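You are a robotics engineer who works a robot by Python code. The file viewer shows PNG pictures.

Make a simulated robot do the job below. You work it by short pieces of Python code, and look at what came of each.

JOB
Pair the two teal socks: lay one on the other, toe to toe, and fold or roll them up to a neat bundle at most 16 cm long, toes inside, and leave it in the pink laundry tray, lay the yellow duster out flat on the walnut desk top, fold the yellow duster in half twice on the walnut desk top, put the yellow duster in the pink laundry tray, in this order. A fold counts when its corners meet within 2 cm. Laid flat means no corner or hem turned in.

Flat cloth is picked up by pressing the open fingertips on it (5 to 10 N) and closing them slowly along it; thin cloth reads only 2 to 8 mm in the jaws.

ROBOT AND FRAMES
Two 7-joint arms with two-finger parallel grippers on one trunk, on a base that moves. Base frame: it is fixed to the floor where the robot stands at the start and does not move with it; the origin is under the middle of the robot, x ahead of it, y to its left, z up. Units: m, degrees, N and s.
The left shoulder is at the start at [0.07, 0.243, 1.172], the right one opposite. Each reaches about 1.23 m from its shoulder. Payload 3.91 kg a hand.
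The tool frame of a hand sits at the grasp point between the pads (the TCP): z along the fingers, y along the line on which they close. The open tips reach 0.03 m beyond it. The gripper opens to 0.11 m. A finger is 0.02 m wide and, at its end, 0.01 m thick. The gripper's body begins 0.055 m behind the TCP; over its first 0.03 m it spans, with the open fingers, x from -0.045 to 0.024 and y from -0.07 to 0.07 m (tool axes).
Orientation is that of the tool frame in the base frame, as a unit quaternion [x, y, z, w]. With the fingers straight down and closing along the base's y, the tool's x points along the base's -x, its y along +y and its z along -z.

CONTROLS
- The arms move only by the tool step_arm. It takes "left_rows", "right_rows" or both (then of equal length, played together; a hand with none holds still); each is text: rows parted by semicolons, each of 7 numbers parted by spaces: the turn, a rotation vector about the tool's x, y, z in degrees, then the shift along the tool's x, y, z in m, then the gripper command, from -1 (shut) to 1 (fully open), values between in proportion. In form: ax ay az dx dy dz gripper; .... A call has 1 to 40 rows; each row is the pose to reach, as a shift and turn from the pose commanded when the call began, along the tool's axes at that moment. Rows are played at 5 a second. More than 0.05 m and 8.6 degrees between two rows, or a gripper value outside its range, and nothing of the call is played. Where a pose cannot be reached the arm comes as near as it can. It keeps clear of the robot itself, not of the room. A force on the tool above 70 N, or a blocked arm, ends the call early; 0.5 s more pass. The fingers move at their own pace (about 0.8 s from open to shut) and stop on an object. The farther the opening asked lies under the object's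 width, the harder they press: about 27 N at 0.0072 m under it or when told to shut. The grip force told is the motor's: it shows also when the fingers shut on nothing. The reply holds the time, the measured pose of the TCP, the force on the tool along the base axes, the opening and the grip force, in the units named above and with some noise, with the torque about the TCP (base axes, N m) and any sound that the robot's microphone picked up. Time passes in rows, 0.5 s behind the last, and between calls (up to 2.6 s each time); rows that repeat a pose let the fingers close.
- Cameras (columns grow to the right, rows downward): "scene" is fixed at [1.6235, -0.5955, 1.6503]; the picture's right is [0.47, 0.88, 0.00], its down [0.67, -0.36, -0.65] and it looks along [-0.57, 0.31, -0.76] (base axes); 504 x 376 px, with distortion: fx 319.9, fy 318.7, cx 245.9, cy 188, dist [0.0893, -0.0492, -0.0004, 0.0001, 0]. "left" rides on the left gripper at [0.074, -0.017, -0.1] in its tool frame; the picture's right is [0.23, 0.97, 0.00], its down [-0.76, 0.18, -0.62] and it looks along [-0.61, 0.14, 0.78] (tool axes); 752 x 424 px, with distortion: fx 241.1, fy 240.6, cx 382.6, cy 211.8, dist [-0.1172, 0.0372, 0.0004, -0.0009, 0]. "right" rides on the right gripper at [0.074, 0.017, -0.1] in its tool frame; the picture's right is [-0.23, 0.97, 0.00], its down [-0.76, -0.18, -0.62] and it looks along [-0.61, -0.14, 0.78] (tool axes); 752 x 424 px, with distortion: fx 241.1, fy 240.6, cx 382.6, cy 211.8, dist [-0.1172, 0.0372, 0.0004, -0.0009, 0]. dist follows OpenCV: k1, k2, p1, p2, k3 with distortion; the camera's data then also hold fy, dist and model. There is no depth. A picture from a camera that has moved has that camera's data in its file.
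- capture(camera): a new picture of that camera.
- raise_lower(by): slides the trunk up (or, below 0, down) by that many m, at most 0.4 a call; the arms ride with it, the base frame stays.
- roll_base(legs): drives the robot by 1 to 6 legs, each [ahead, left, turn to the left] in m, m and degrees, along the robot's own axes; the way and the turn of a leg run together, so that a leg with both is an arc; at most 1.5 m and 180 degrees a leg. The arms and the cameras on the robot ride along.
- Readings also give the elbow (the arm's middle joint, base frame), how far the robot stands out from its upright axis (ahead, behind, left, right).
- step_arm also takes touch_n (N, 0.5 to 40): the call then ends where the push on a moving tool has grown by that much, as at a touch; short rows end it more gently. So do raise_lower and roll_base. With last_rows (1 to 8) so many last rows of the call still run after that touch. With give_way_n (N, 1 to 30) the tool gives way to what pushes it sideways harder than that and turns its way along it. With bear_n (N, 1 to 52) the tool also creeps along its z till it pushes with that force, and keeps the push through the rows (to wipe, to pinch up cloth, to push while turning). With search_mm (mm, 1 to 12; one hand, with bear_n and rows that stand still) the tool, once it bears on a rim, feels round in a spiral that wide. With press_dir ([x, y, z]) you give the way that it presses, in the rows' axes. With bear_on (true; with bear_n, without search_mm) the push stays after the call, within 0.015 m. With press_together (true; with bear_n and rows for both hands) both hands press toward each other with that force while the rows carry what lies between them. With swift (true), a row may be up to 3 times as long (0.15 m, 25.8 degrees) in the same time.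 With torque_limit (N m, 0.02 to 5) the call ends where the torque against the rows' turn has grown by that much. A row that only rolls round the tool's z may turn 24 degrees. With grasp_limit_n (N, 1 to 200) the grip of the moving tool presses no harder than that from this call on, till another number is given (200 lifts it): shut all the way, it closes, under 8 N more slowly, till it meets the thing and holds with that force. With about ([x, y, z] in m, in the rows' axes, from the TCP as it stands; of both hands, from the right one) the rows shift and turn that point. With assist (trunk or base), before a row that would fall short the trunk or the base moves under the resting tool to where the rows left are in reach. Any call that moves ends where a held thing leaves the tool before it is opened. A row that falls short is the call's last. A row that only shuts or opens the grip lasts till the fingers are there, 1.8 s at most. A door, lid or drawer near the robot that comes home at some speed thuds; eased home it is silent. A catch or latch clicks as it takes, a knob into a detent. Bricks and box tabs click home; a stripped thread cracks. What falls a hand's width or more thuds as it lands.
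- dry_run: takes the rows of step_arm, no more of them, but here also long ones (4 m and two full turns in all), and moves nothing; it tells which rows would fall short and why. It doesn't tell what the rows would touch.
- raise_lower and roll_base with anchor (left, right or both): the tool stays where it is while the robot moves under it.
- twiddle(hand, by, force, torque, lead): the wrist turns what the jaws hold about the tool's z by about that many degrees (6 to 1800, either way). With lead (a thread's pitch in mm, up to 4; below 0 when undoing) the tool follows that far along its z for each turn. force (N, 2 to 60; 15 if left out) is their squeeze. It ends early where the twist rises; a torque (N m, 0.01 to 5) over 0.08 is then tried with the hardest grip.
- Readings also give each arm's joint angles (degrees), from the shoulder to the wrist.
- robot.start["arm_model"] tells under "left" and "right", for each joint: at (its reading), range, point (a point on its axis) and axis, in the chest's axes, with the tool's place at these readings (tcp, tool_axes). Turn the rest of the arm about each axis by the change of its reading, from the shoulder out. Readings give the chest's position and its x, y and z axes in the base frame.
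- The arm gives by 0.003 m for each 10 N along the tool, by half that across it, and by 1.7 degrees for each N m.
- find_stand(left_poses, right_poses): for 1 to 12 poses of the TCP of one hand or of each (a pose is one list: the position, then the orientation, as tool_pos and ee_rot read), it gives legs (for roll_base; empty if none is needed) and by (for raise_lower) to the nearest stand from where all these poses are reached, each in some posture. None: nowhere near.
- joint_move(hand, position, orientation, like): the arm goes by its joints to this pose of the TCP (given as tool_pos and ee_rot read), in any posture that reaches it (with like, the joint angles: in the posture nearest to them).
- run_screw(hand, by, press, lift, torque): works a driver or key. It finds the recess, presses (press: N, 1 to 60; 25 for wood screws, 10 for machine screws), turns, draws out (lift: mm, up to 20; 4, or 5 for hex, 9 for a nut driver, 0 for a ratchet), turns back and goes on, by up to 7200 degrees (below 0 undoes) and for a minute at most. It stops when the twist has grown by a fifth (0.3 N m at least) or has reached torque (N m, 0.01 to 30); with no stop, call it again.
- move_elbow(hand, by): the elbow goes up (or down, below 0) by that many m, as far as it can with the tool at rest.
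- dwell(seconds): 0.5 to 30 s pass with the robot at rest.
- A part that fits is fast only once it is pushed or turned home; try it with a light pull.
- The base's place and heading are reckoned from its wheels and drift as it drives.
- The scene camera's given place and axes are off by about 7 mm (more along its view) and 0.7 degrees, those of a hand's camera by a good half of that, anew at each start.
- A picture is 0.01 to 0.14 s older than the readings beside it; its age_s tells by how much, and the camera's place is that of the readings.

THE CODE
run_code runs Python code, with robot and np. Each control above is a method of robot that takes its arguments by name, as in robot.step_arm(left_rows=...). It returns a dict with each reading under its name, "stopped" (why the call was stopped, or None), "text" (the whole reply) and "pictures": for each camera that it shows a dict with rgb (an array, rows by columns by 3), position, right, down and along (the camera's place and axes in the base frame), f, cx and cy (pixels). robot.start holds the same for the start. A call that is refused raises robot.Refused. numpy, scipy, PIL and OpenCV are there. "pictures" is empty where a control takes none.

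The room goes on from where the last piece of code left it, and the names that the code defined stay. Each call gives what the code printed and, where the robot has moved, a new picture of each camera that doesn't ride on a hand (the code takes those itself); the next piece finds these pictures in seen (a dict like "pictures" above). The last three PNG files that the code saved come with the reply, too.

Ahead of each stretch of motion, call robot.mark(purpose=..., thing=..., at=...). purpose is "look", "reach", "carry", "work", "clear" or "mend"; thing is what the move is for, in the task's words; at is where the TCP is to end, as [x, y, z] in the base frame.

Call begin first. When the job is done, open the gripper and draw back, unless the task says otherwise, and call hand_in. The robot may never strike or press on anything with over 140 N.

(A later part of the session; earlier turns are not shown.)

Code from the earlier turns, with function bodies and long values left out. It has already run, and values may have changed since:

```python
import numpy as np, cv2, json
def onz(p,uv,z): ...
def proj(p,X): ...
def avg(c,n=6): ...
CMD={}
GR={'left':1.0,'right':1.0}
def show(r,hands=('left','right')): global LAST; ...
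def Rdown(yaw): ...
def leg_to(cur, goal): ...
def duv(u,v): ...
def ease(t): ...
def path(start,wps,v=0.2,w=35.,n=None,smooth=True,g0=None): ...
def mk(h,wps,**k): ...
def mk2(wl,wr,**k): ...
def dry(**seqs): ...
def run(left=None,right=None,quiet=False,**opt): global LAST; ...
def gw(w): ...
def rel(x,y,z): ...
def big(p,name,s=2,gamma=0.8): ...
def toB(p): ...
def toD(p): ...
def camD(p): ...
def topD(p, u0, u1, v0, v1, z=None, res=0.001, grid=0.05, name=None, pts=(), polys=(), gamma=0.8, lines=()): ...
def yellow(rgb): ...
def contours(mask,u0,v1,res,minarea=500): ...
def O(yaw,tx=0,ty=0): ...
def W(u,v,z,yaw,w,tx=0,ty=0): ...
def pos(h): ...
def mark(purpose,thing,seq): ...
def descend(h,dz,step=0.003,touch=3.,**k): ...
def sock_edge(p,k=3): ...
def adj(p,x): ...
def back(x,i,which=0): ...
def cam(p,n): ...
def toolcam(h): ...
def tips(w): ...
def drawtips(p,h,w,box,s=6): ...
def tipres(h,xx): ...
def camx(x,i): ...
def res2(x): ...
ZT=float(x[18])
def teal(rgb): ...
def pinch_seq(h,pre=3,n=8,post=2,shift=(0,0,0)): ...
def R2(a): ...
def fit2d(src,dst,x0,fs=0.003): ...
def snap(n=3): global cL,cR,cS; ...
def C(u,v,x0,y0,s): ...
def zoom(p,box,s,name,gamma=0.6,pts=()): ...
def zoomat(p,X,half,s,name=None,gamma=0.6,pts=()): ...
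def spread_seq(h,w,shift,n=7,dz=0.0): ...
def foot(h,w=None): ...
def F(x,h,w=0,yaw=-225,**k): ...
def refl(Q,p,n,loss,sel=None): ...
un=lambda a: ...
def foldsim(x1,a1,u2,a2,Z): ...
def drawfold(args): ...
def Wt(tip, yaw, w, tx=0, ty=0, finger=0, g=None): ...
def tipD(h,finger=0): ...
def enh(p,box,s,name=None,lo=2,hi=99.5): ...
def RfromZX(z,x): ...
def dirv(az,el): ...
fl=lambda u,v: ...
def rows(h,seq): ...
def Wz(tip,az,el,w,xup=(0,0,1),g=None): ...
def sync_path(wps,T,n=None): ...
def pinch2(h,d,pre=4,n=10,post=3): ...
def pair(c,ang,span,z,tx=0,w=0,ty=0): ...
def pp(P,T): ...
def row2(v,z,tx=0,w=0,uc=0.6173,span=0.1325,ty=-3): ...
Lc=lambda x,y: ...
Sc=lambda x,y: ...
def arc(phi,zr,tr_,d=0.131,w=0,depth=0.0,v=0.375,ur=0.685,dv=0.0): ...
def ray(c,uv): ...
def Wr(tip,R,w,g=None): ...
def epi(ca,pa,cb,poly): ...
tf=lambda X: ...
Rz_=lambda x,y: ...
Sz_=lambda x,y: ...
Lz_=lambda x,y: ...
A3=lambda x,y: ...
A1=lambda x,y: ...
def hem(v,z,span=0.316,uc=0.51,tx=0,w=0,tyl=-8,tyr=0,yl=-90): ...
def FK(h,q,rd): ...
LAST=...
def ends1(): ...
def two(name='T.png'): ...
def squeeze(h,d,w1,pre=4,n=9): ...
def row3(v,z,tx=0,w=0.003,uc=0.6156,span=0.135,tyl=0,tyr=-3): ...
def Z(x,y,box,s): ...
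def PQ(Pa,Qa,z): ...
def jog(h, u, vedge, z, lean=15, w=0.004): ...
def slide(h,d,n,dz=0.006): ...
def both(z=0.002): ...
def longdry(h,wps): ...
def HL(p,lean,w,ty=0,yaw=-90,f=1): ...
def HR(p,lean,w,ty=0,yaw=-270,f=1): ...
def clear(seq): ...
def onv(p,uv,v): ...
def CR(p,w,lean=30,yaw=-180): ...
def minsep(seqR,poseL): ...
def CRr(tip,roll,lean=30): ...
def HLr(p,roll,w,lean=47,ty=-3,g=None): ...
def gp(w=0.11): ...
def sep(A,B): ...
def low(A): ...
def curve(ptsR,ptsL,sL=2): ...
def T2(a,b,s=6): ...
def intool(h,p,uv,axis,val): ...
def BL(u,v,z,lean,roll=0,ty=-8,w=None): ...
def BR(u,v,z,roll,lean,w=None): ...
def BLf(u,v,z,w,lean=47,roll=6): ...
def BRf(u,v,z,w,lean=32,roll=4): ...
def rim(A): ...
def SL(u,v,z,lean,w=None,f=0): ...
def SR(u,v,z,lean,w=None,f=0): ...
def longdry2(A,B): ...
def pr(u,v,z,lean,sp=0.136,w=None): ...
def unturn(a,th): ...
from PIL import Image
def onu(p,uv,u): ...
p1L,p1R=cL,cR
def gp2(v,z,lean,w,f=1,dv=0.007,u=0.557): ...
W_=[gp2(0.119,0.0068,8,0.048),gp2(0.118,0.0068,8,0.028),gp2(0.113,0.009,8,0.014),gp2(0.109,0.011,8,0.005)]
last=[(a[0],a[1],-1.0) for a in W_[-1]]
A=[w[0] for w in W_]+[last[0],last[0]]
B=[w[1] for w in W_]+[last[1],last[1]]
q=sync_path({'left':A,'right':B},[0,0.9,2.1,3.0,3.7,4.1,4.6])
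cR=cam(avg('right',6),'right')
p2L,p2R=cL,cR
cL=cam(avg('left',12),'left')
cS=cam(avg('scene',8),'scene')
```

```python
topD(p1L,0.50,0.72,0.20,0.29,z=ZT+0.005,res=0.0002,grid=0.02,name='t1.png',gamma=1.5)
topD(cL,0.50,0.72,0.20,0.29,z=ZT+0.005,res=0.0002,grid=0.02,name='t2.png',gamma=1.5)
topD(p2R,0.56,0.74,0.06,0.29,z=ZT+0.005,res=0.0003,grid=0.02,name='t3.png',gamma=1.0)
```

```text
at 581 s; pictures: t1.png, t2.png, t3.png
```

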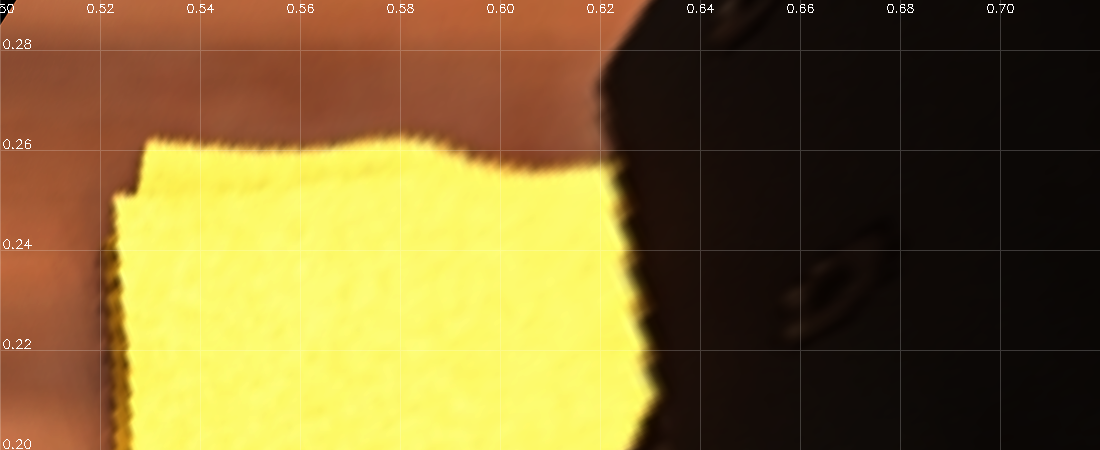

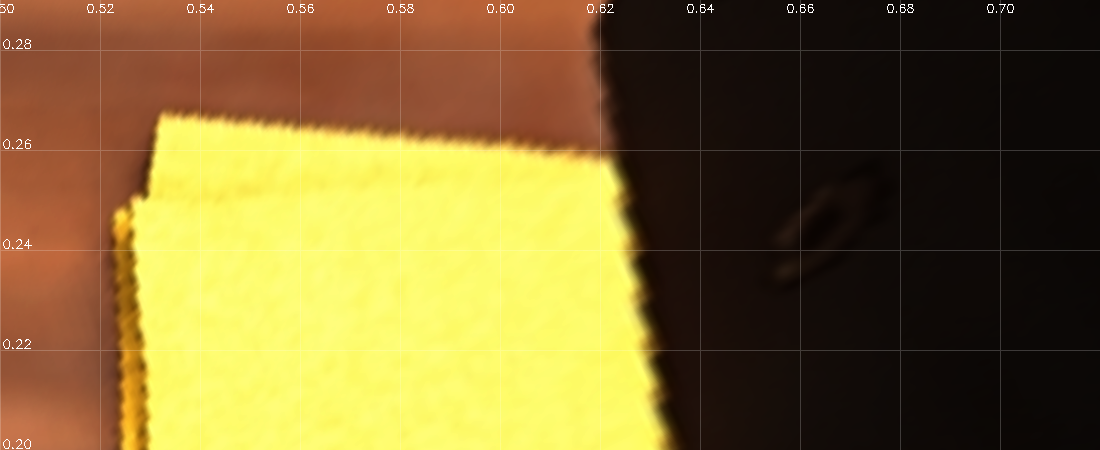

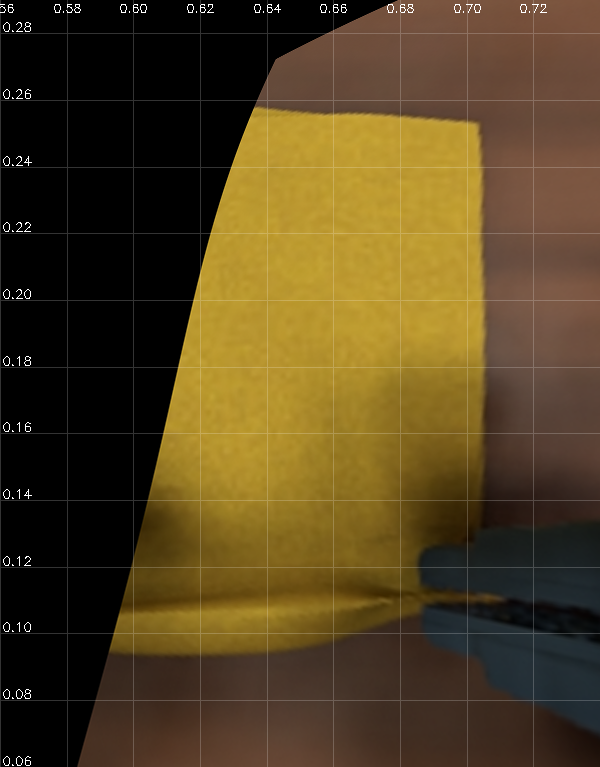

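```python
for nm,q_,u in [('flap apex',(350,600),0.528),('flap low',(340,290),0.528),('L3 low',(470,170),0.528),('bulge',(165,320),0.535)]:
    print(nm,np.round(onu(cL,Z(q_[0],q_[1],(365,115,425,175),16),u)-[0,0,ZT],4))
GR['right']=gw(0.004)
A=[SL(0.557,0.109,0.013,8,0.02,1),SL(0.557,0.112,0.017,6,0.045,1),SL(0.555,0.105,0.040,0,0.040,1),SL(0.553,0.056,0.034,-10,0.004,1)]
B=[SR(0.692,0.115,0.014,8,0.02,1),SR(0.693,0.120,0.017,6,0.045,1),SR(0.694,0.124,0.035,0,0.050,1),SR(0.694,0.126,0.035,-10,0.052,1)]
q=sync_path({'left':A,'right':B},[0,0.7,1.5,2.3,3.3])
print(low(q['left']).min(),low(q['right']).min(),sep(q['left'],q['right']).min())
dry(**q)
mark('mend','yellow duster',q['left'])
r=run(**q)
for h in('left','right'): print(h,tipD(h,1)-[0,0,ZT],tipD(h,-1)-[0,0,ZT])
cL=cam(avg('left',8),'left'); cR=cam(avg('right',6),'right')
p3L,p3R=cL,cR
zoomat(cL,[0.535,0.10,ZT+0.01],55,9,'z1.png',gamma=0.7)
topD(cL,0.50,0.62,0.05,0.29,z=ZT+0.005,res=0.00025,grid=0.02,name='t1.png',gamma=1.0)
topD(cR,0.56,0.74,0.05,0.29,z=ZT+0.005,res=0.0003,grid=0.02,name='t3.png',gamma=1.0)
```

```text
flap apex [0.528  0.1074 0.0354]
flap low [0.528  0.1043 0.0174]
L3 low [0.528  0.1073 0.0065]
bulge [0.535  0.0982 0.0097]
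0.01 0.01 0.038
DRY every row is in reach
t 586.8 stopped: None | base [0.4954, -0.8486, 71.3]
  left [0.8414, -0.475, 0.8437] F [0.3, -0.5, -0.1] w 0.0042 g 0.0 q [78.2, 8.8, -104.4, 120.8, 58.3, -79.5, 26.9] elb [0.4147, -0.1932, 1.1097]
  right [0.9998, -0.4782, 0.8397] F [0.4, 0.3, 0.7] w 0.0516 g 0.0 q [57.4, 80.7, -83.3, 134.6, -115.0, 60.7, -31.2] elb [1.2834, -0.931, 1.1665]
   ["left joints allow a turn about the tool's z of: [220.0, -180.0]", "right joints allow a turn about the tool's z of: [200.0, -140.0]", 'stops so far: 1']
left [0.55365811 0.05505708 0.03354524] [0.55374701 0.05092349 0.03280661]
right [0.69511795 0.12722456 0.03379518] [0.69350898 0.07638324 0.02512733]
at 587 s; pictures: scene, z1.png, t1.png, t3.png
```

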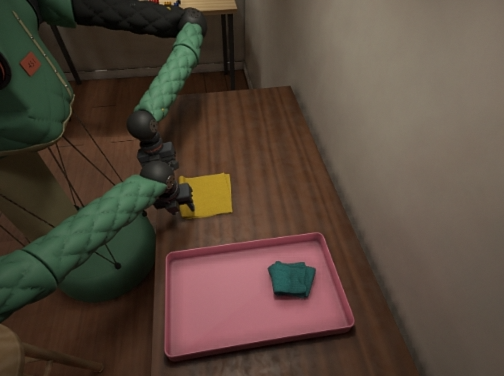

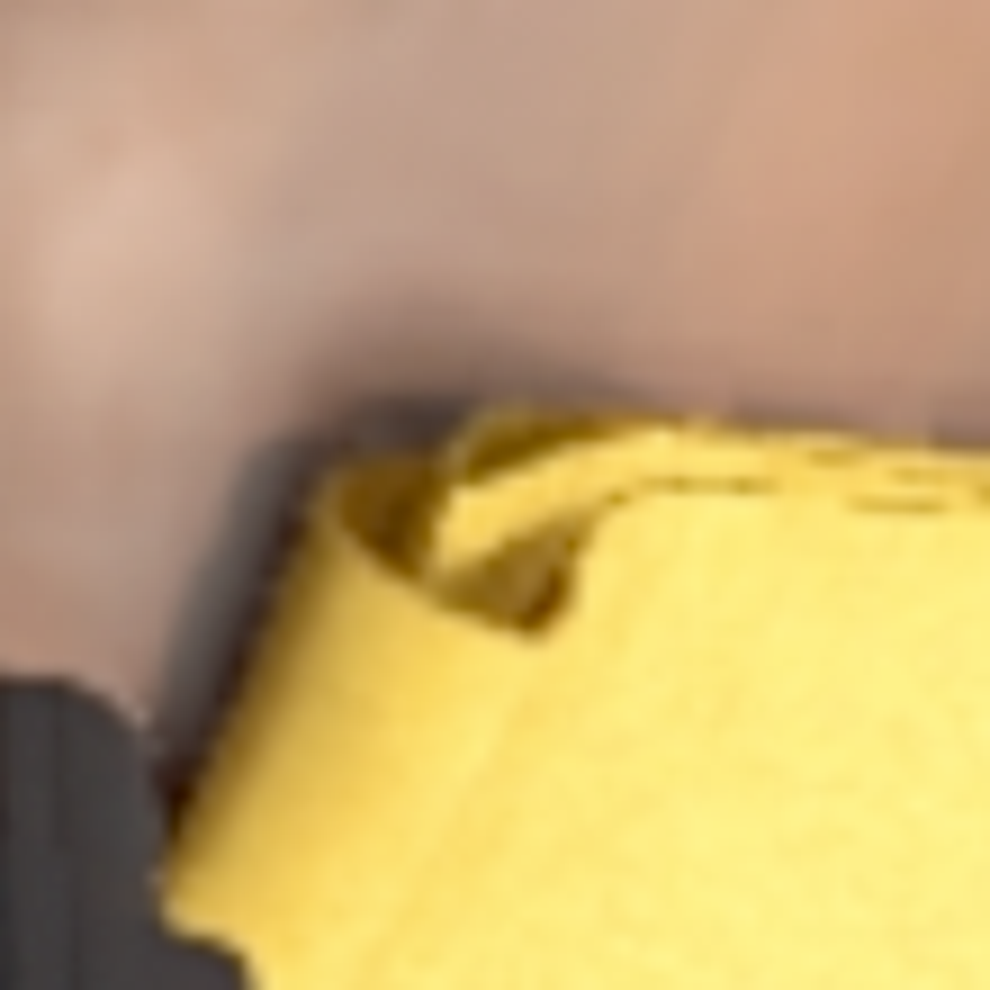

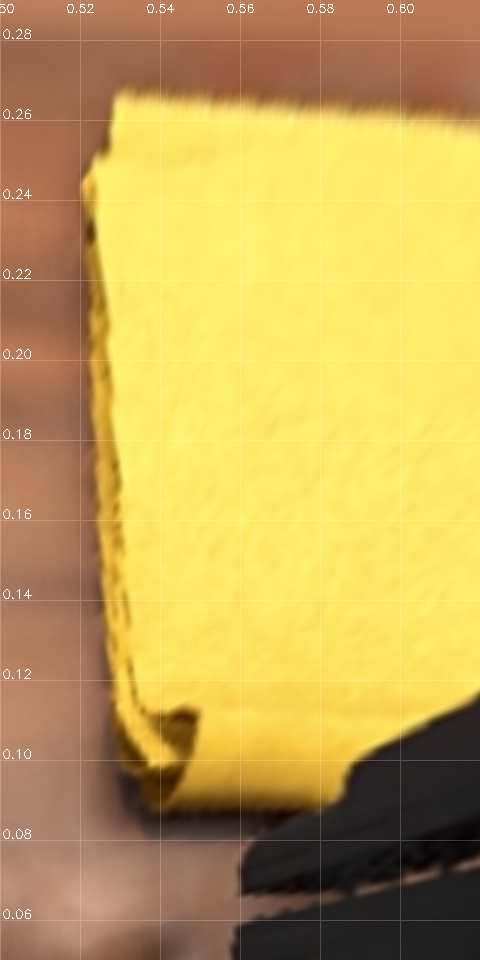

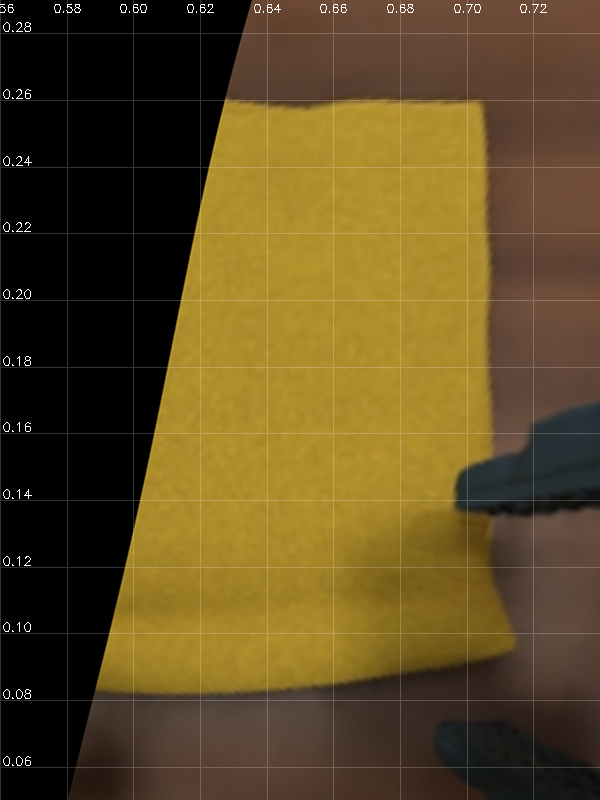

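```python
cL=cam(avg('left',12),'left'); p3L=cL
c=proj(cL,np.array([[0.535,0.10,ZT+0.01]])); print(c)
c=np.array(c).reshape(-1)
box=(int(c[0])-30,int(c[1])-22,int(c[0])+50,int(c[1])+28); s=18; print(box)
zoom(cL,box,s,'z1.png',gamma=1.3)
```

```text
[[446.79664788 139.33277498]]
(416, 117, 496, 167)
at 587 s; pictures: z1.png
```

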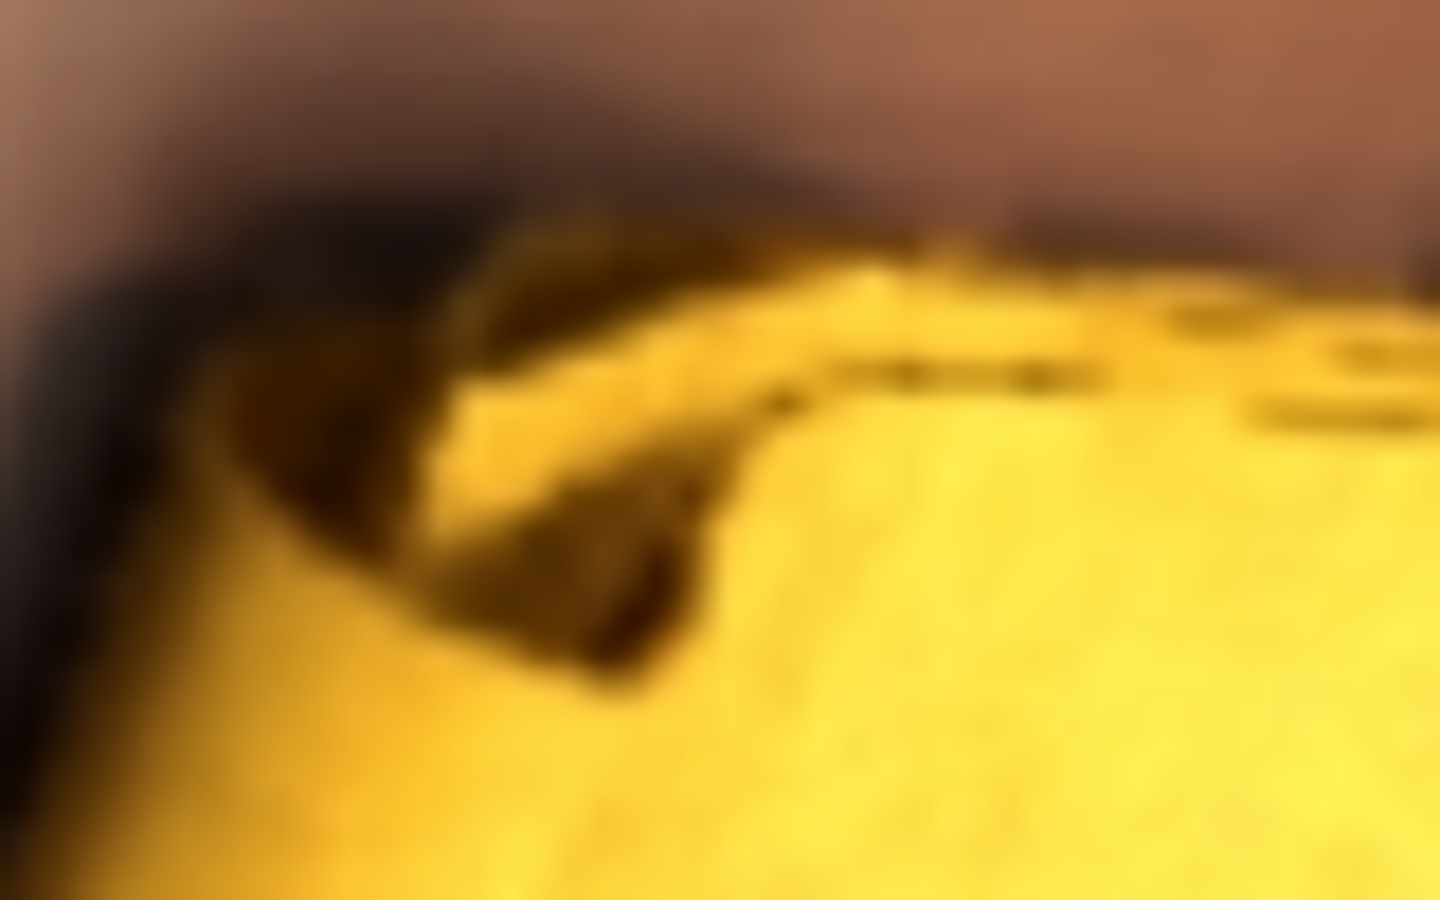

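```python
print(onz(cL,Z(300,320,box,s),ZT+0.001),onz(cL,Z(590,215,box,s),ZT+0.003),onz(cL,Z(900,390,box,s),ZT+0.007),onz(cL,Z(900,260,box,s),ZT+0.005))
for nm,pts,u in [('outer',[(300,320),(220,355),(190,430),(250,520),(400,605),(520,665),(620,690),(690,620),(715,520),(750,440),(830,392),(1100,395)],0.534),('inner',[(590,215),(500,240),(445,320),(465,385),(570,355),(680,300),(800,270),(900,258)],0.5275)]:
    print(nm); P=np.array([onu(cL,Z(q[0],q[1],box,s),u)-[0,0,ZT] for q in pts]); print(np.round(P,4)); print('arc',np.round(np.cumsum(np.linalg.norm(np.diff(P,axis=0),axis=1)),4))
```

```text
[[0.53782175 0.09277652 0.78228474]] [[0.53027156 0.10156806 0.78428474]] [[0.53310873 0.11557061 0.78828474]] [[0.52868221 0.11404941 0.78628474]]
outer
[[0.534  0.0888 0.0085]
 [0.534  0.0843 0.0122]
 [0.534  0.0813 0.0181]
 [0.534  0.082  0.0236]
 [0.534  0.0865 0.0277]
 [0.534  0.0902 0.0303]
 [0.534  0.0939 0.031 ]
 [0.534  0.0989 0.0256]
 [0.534  0.1029 0.0182]
 [0.534  0.1072 0.0116]
 [0.534  0.113  0.0065]
 [0.534  0.1281 0.0023]]
arc [0.0058 0.0124 0.018  0.024  0.0286 0.0324 0.0397 0.0481 0.0559 0.0637
 0.0793]
inner
[[0.5275 0.098  0.0089]
 [0.5275 0.0929 0.0124]
 [0.5275 0.0882 0.0193]
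 [0.5275 0.0875 0.0237]
 [0.5275 0.0929 0.0202]
 [0.5275 0.0997 0.0144]
 [0.5275 0.1066 0.0101]
 [0.5275 0.1123 0.0074]]
arc [0.0061 0.0145 0.019  0.0254 0.0343 0.0425 0.0488]
at 587 s; pictures: none, as the robot has not moved
```

```python
U=0.552
A=[SL(U,0.062,0.016,-5,0.020,1),SL(U,0.076,0.012,0,0.028,1),SL(U,0.0775,0.0235,3,0.032,1),SL(U,0.090,0.0245,5,0.034,1),SL(U,0.101,0.0195,5,0.034,1),SL(U,0.111,0.0125,5,0.034,1),SL(U,0.120,0.0095,5,0.037,1)]
q=sync_path({'left':A},[0,1.0,1.8,2.5,3.2,3.8,4.4,5.0])
print(low(q['left']).min(),sep(q['left'],[(CMD['right'][0],CMD['right'][1],GR['right'])]*len(q['left'])).min())
dry(**q)
mark('mend','yellow duster',q['left'])
r=run(**q)
for h in('left',): print(h,tipD(h,1)-[0,0,ZT],tipD(h,-1)-[0,0,ZT])
cL=cam(avg('left',8),'left')
p4L=cL
zoomat(cL,[0.535,0.125,ZT+0.01],75,7,'z1.png',gamma=0.7)
topD(cL,0.50,0.62,0.05,0.29,z=ZT+0.005,res=0.00025,grid=0.02,name='t1.png',gamma=1.0)
```

```text
0.007 0.042
DRY every row is in reach
t 593.2 stopped: None | base [0.4954, -0.8486, 71.3]
  left [0.8567, -0.4216, 0.8228] F [-0.4, -1.6, 4.2] w 0.0502 g 0.0 q [76.1, 11.9, -100.5, 110.7, 75.3, -73.9, 9.7] elb [0.3877, -0.1862, 1.0904]
   ["left joints allow a turn about the tool's z of: [180.0, -180.0]", 'stops so far: 1']
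left [0.55101053 0.12567406 0.00986097] [0.55021961 0.07564636 0.01394056]
at 593 s; pictures: scene, z1.png, t1.png
```

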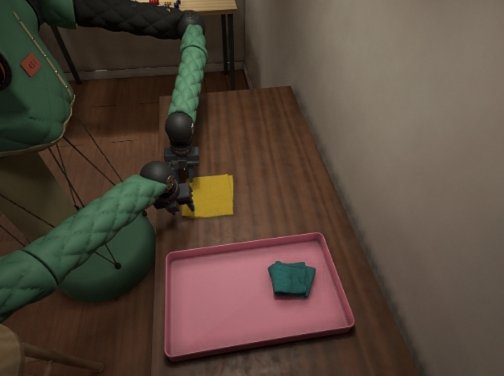

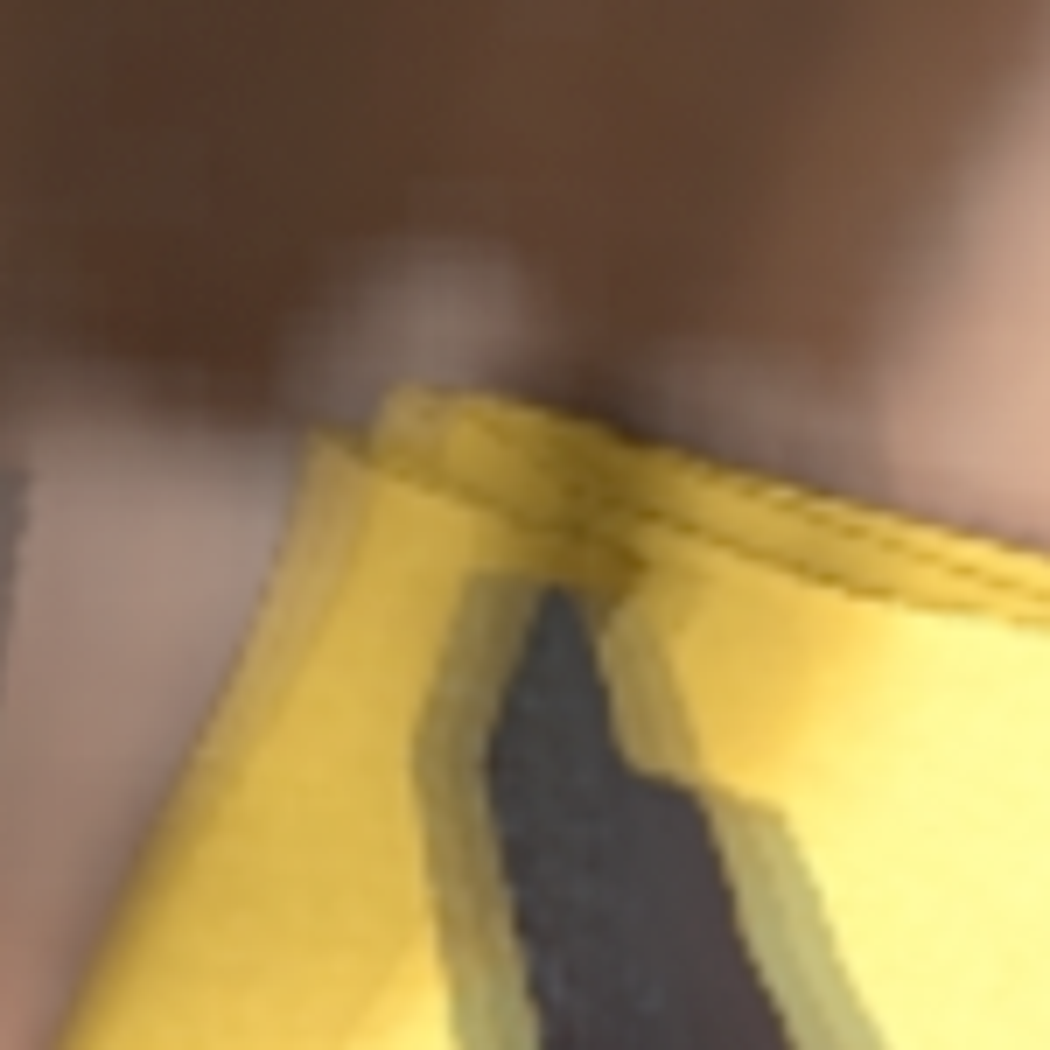

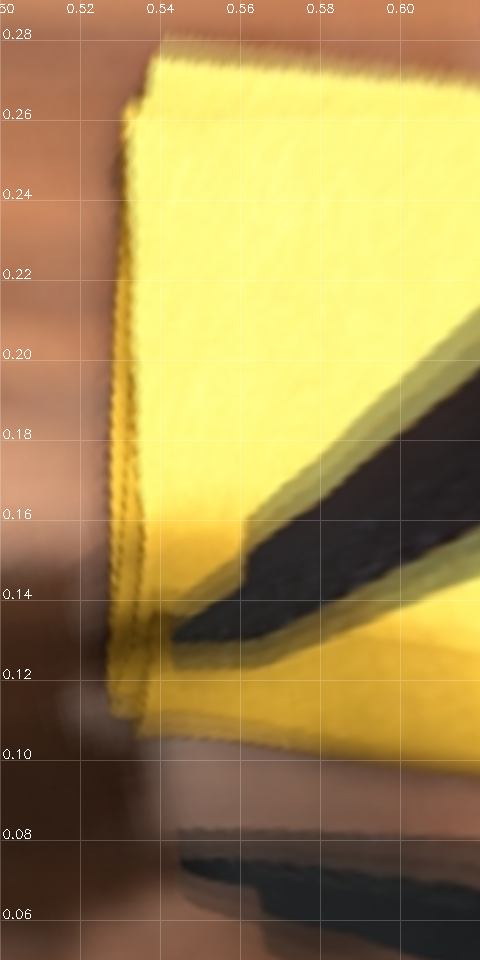

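```python
rr=robot.capture(camera='left'); LAST=rr if 'left_tool_pos' in rr else LAST
print(rr['text'][:600])
cL=cam(avg('left',10),'left'); cR=cam(avg('right',6),'right')
p4L,p4R=cL,cR
zoomat(cL,[0.535,0.135,ZT+0.01],75,7,'z1.png',gamma=0.7)
topD(cL,0.50,0.62,0.06,0.30,z=ZT+0.005,res=0.00025,grid=0.02,name='t1.png',gamma=1.3)
topD(cR,0.56,0.74,0.06,0.30,z=ZT+0.005,res=0.0003,grid=0.02,name='t3.png',gamma=1.0)
```

```text
taken
at 594 s; pictures: z1.png, t1.png, t3.png
```

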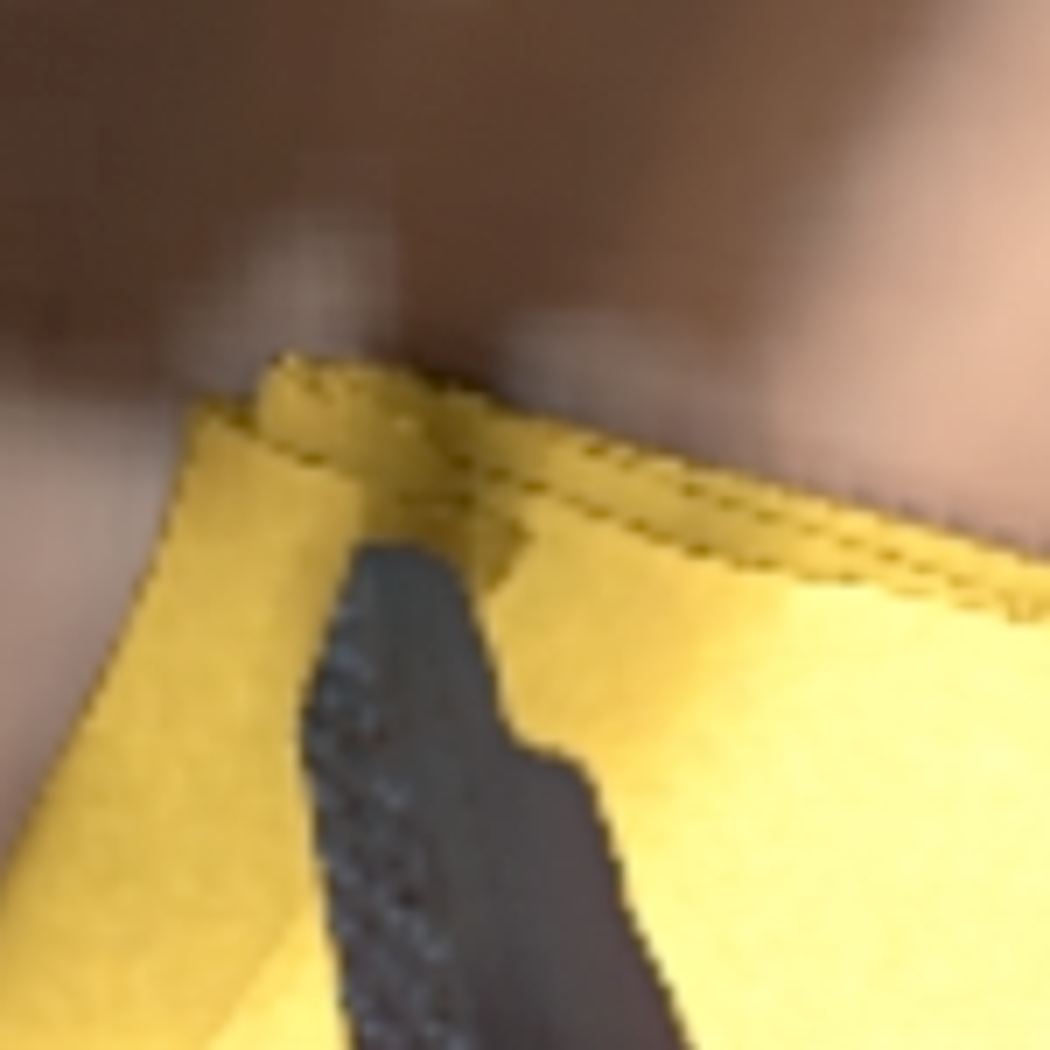

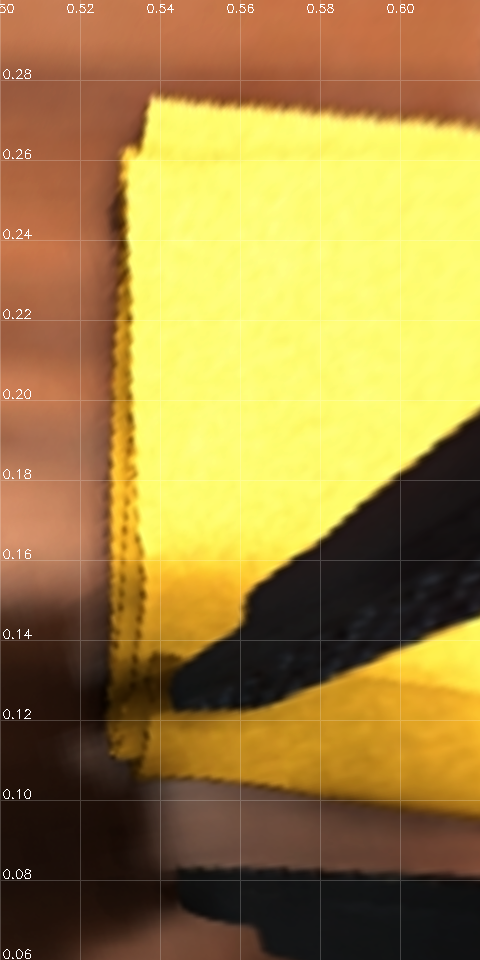

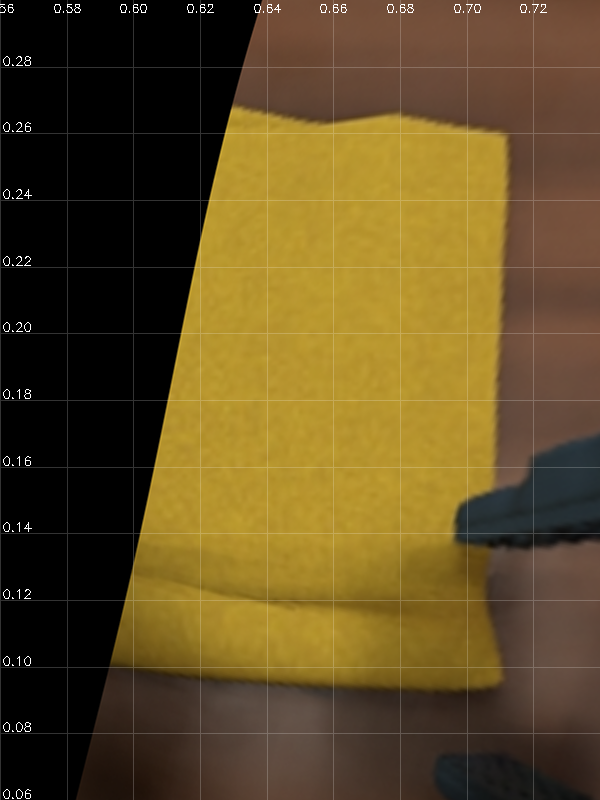

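```python
cL=cam(avg('left',16),'left'); p4L=cL
c=proj(cL,np.array([[0.532,0.128,ZT+0.008]])).reshape(-1)
box=(int(c[0])-40,int(c[1])-25,int(c[0])+45,int(c[1])+30); s=17; print(box)
im=np.clip(cL['rgb'][box[1]:box[3],box[0]:box[2]].astype(float),0,255)
g=im[...,1]; g=np.clip((g-70)/(225-70),0,1)*255
Image.fromarray(g.astype(np.uint8)).resize(((box[2]-box[0])*s,(box[3]-box[1])*s),Image.BICUBIC).save('z2.png')
zoom(cL,box,s,'z1.png',gamma=1.4)
cS=cam(avg('scene',8),'scene')
zoom(cS,(165,160,245,230),12,'z3.png',gamma=0.9)
print(cL['position'])
```

```text
(390, 128, 475, 183)
[0.46158133 0.09723059 0.91340724]
at 594 s; pictures: z2.png, z1.png, z3.png
```

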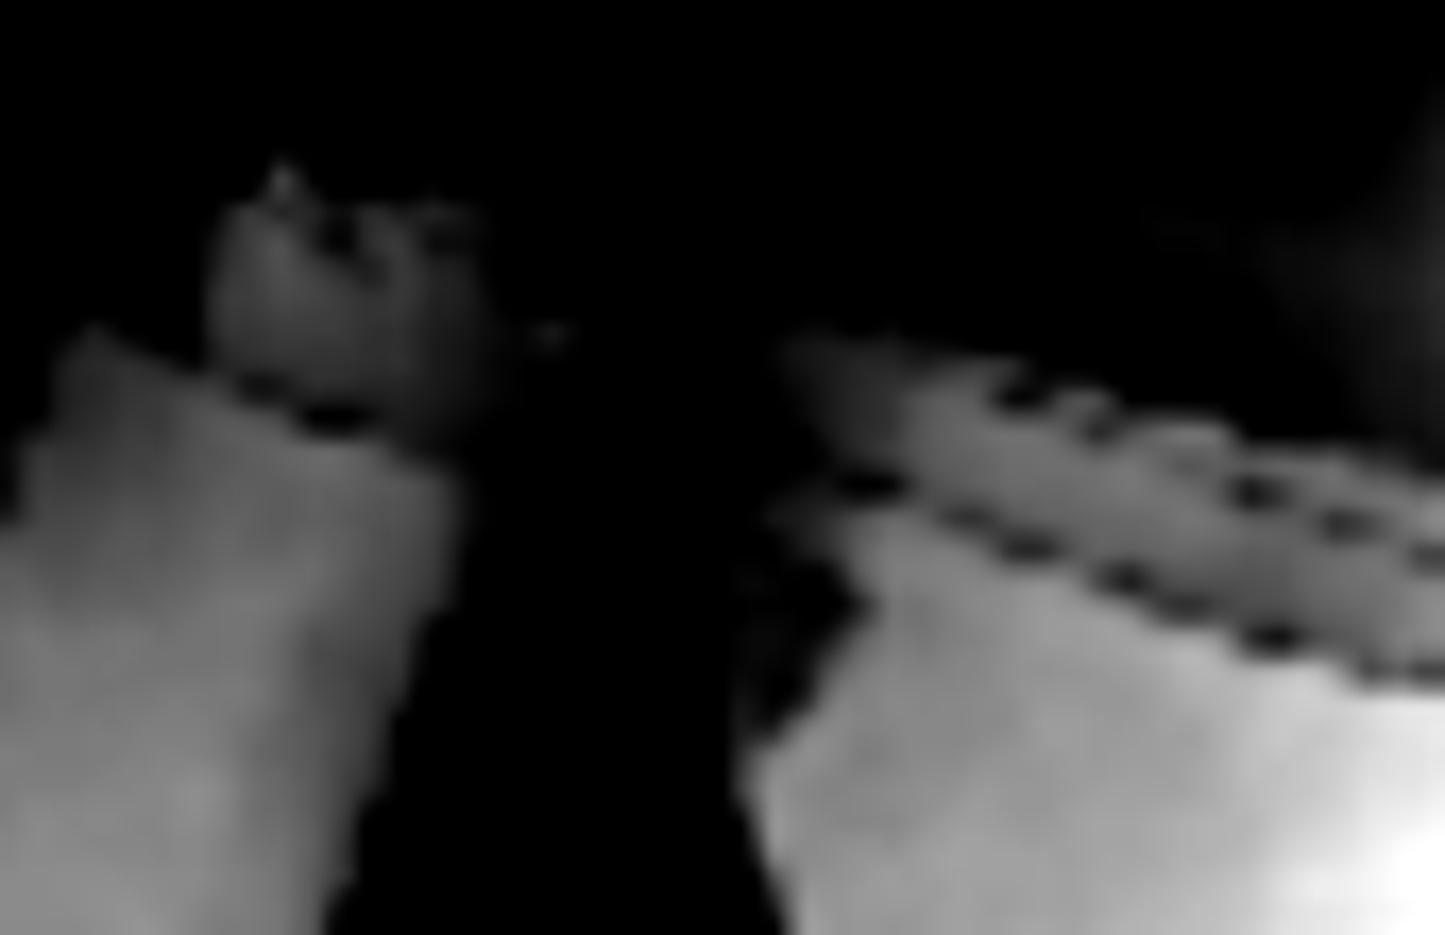

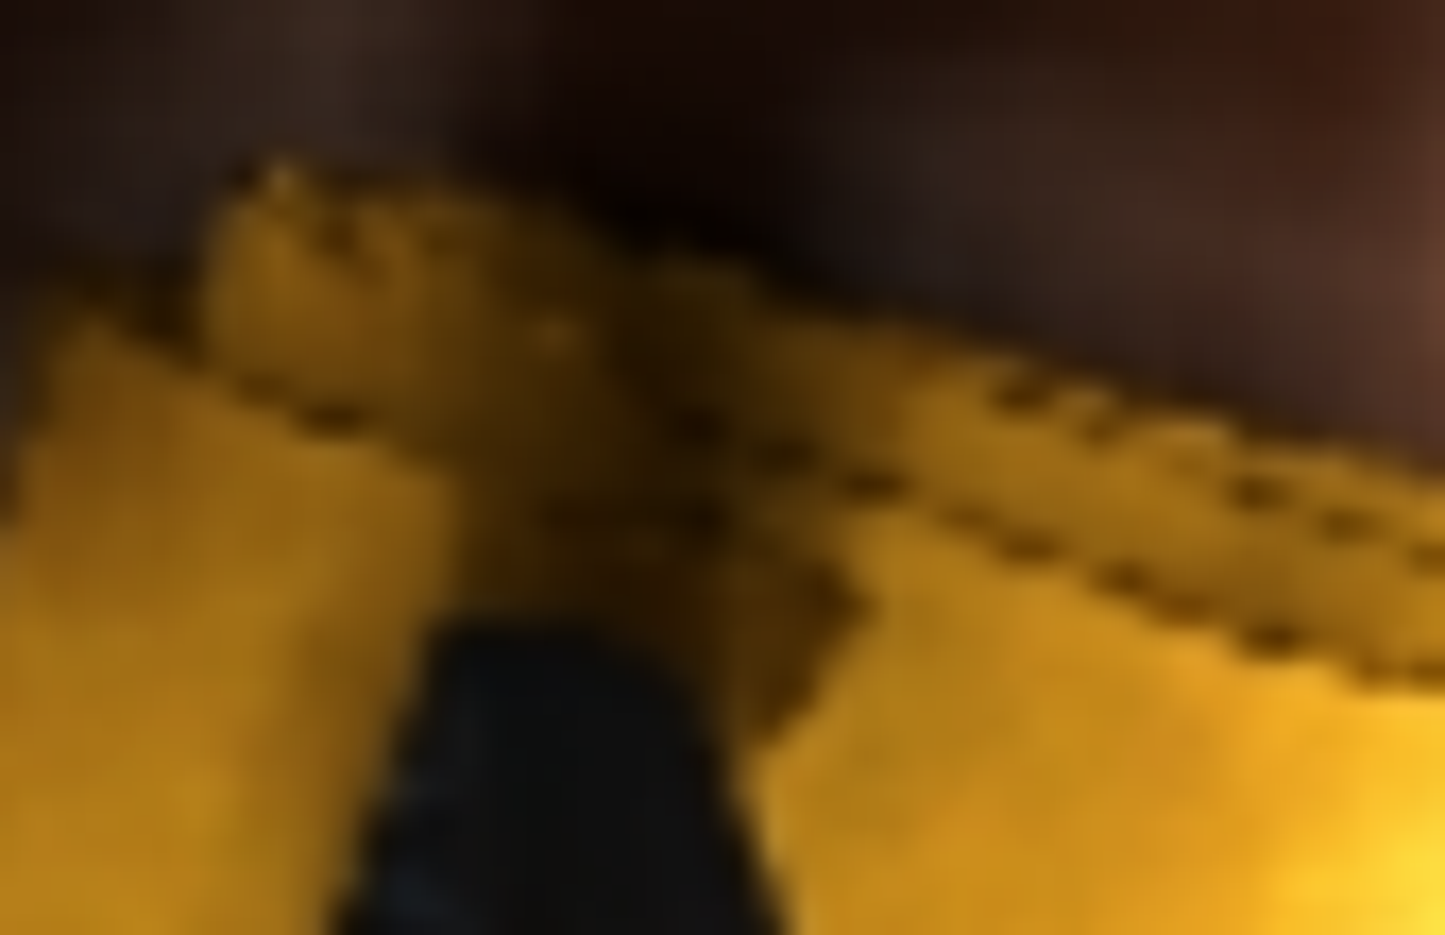

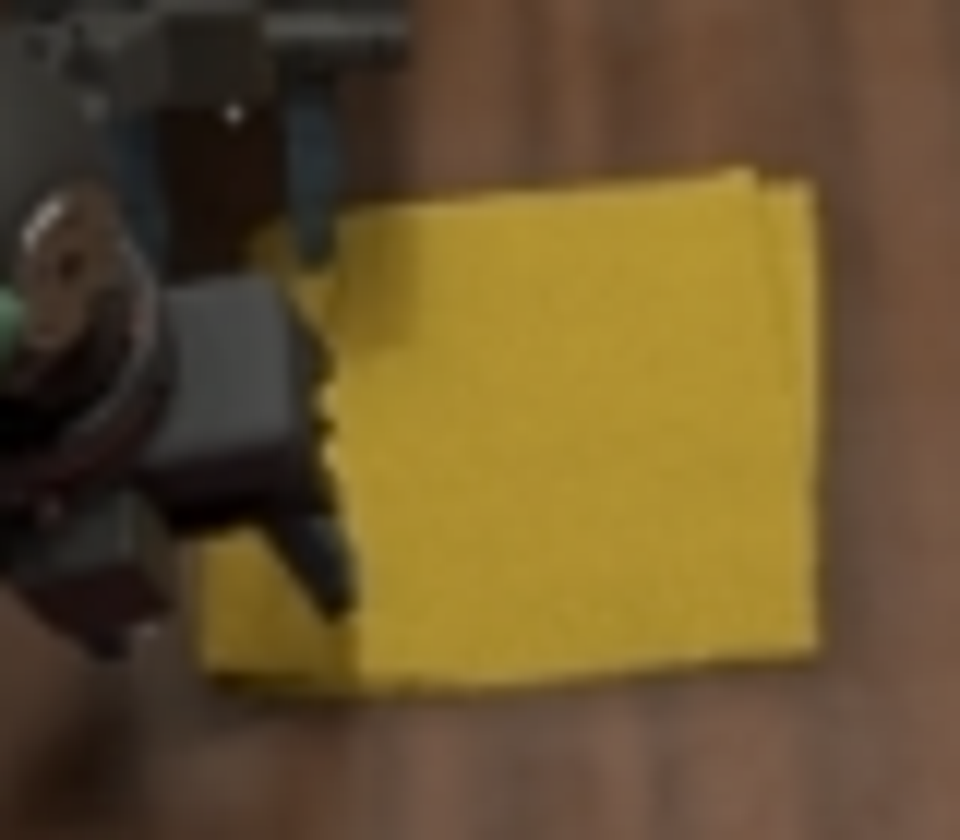

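```python
g0=GR['left']; print(g0,(g0+1)*0.055)
A=[SL(U,0.119,0.014,5,0.037,1),SL(U,0.114,0.019,5,0.037,1),SL(U,0.110,0.022,5,0.037,1)]
A=[(a[0],a[1],g0) for a in A]
q=sync_path({'left':A},[0,0.7,1.4,2.0])
mark('mend','yellow duster',q['left'])
r=run(**q)
for h in('left',): print(h,tipD(h,1)-[0,0,ZT],tipD(h,-1)-[0,0,ZT])
def lookL(v=0.12,gam=1.0,n=10):
    global cL,box,s
    cL=cam(avg('left',n),'left')
    c=proj(cL,np.array([[0.532,v,ZT+0.012]])).reshape(-1)
    box=(int(c[0])-55,int(c[1])-35,int(c[0])+65,int(c[1])+45); s=12; print(box)
    zoom(cL,box,s,'z1.png',gamma=gam)
    topD(cL,0.50,0.62,0.06,0.30,z=ZT+0.005,res=0.00025,grid=0.02,name='t1.png',gamma=1.3)
lookL(gam=0.8)
```

```text
-0.32727272727272727 0.037
t 596.2 stopped: None | base [0.4954, -0.8486, 71.3]
  left [0.8531, -0.4312, 0.8341] F [-0.4, 0.3, -0.5] w 0.0365 g 0.1 q [76.5, 11.8, -100.0, 112.2, 75.6, -74.7, 11.1] elb [0.3884, -0.1851, 1.0956]
   ["left joints allow a turn about the tool's z of: [180.0, -180.0]", 'stops so far: 1']
left [0.55066724 0.10853601 0.02168822] [0.55008677 0.07216726 0.02472582]
(380, 110, 500, 190)
at 596 s; pictures: scene, z1.png, t1.png
```

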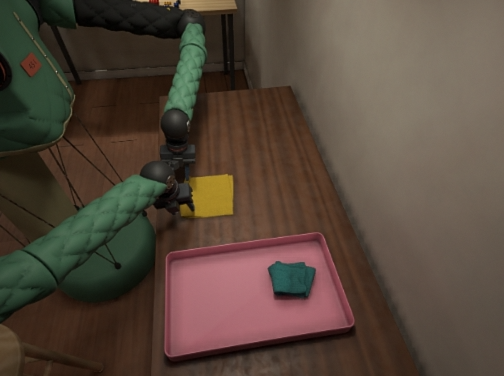

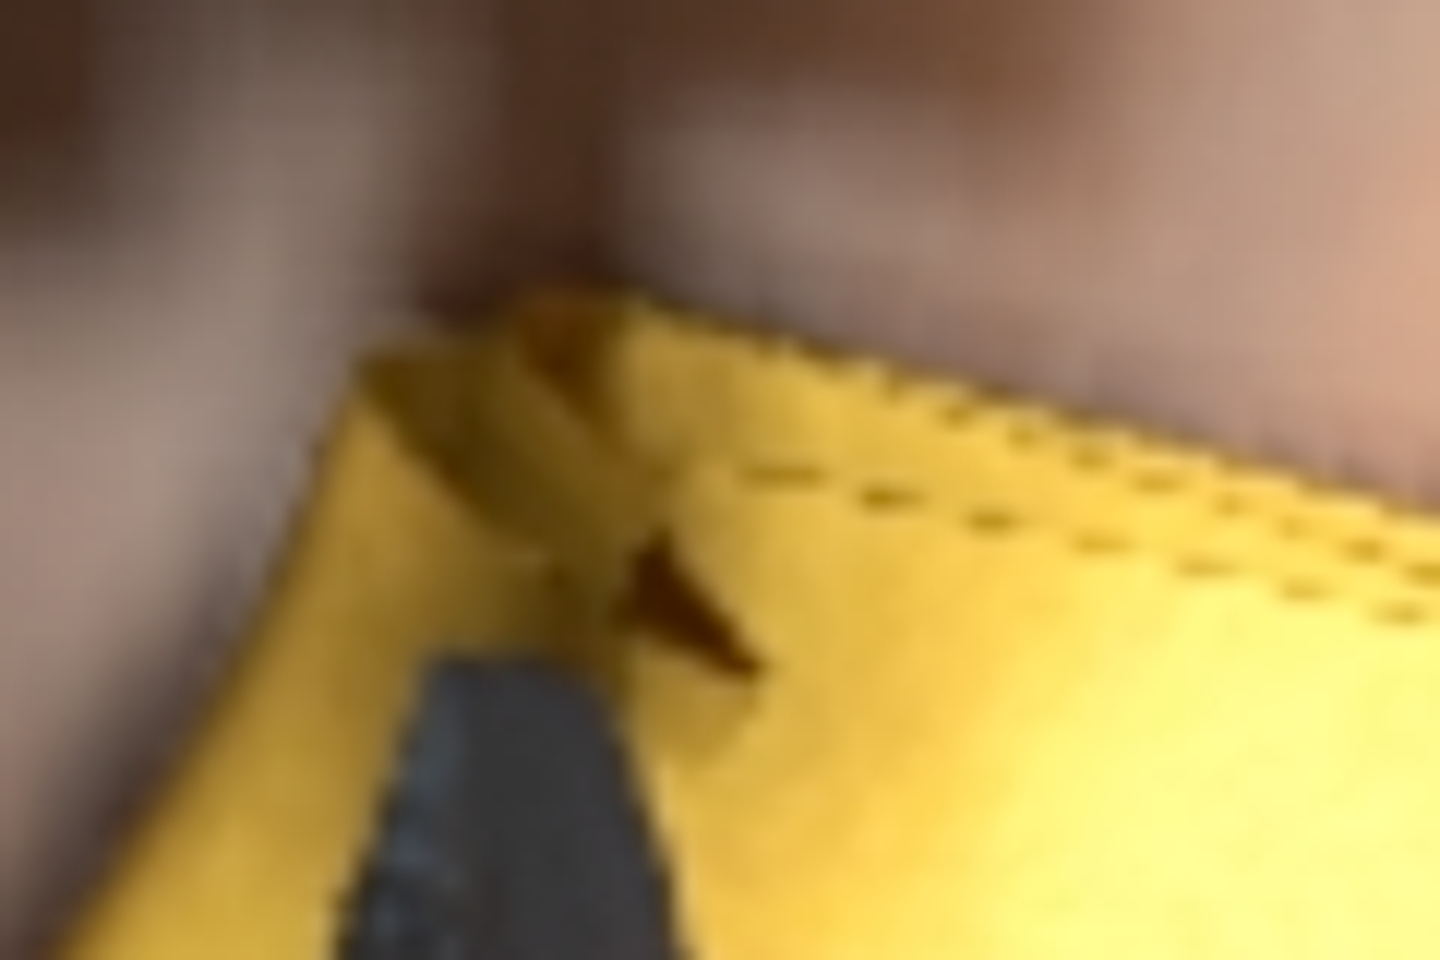

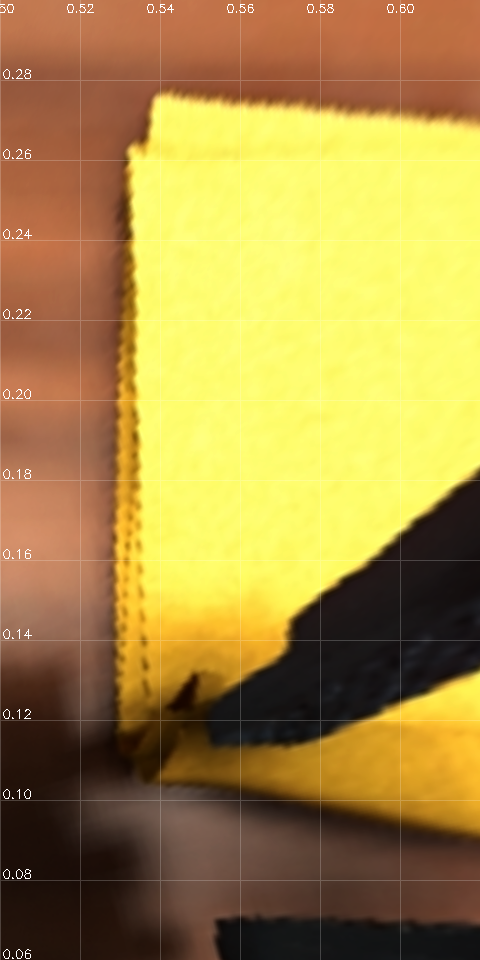

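```python
print('outer bottom',onz(cL,Z(400,345,box,s),ZT+0.001),'inner bottom',onz(cL,Z(570,295,box,s),ZT+0.003),'L2 edge',onz(cL,Z(830,370,box,s),ZT+0.005),'L1 edge',onz(cL,Z(890,497,box,s),ZT+0.007))
def outline(pts,u):
    P=np.array([onu(cL,Z(q[0],q[1],box,s),u)-[0,0,ZT] for q in pts]); print(np.round(P[:,1:],4).tolist()); print('arc',np.round(np.linalg.norm(np.diff(P,axis=0),axis=1).sum(),4))
for u in (0.535,0.537): outline([(420,342),(360,375),(400,440),(470,510),(620,610),(760,675),(710,600),(665,530),(690,470),(780,470),(890,497)],u)
for u in (0.529,0.531): outline([(570,295),(515,315),(505,360),(570,420),(650,510),(630,440),(630,330),(700,335),(830,370)],u)
zoomat(cL,[0.535,0.262,ZT+0.005],30,16,'z2.png',gamma=1.5)
c=proj(cL,np.array([[0.535,0.262,ZT+0.005]]))[0]; bx=(int(c[0]-30),int(c[1]-30),int(c[0]-30)+60,int(c[1]-30)+60); print(bx)
```

```text
outer bottom [[0.53683686 0.10677063 0.78228474]] inner bottom [[0.53057419 0.11413774 0.78428474]] L2 edge [[0.52986791 0.12805813 0.78628474]] L1 edge [[0.53496081 0.13334041 0.78828474]]
[[0.1073, 0.0037], [0.1042, 0.0088], [0.1064, 0.0143], [0.11, 0.0193], [0.1175, 0.0249], [0.1243, 0.0274], [0.1222, 0.0219], [0.1202, 0.0164], [0.122, 0.0097], [0.1271, 0.0072], [0.1334, 0.0069]]
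arc 0.0654
[[0.1079, -0.0002], [0.1047, 0.0051], [0.1069, 0.0107], [0.1107, 0.0158], [0.1183, 0.0216], [0.1254, 0.0241], [0.1232, 0.0185], [0.1212, 0.0129], [0.123, 0.006], [0.1283, 0.0034], [0.1347, 0.0031]]
arc 0.0672
[[0.1135, 0.0063], [0.1105, 0.01], [0.1099, 0.015], [0.1131, 0.0192], [0.1167, 0.0256], [0.116, 0.0196], [0.1166, 0.0084], [0.1204, 0.0069], [0.1275, 0.0068]]
arc 0.051
[[0.1143, 0.0021], [0.1112, 0.006], [0.1106, 0.0111], [0.1139, 0.0154], [0.1176, 0.022], [0.1169, 0.0158], [0.1175, 0.0043], [0.1215, 0.0027], [0.1288, 0.0026]]
arc 0.0525
(584, 166, 644, 226)
at 596 s; pictures: z2.png
```

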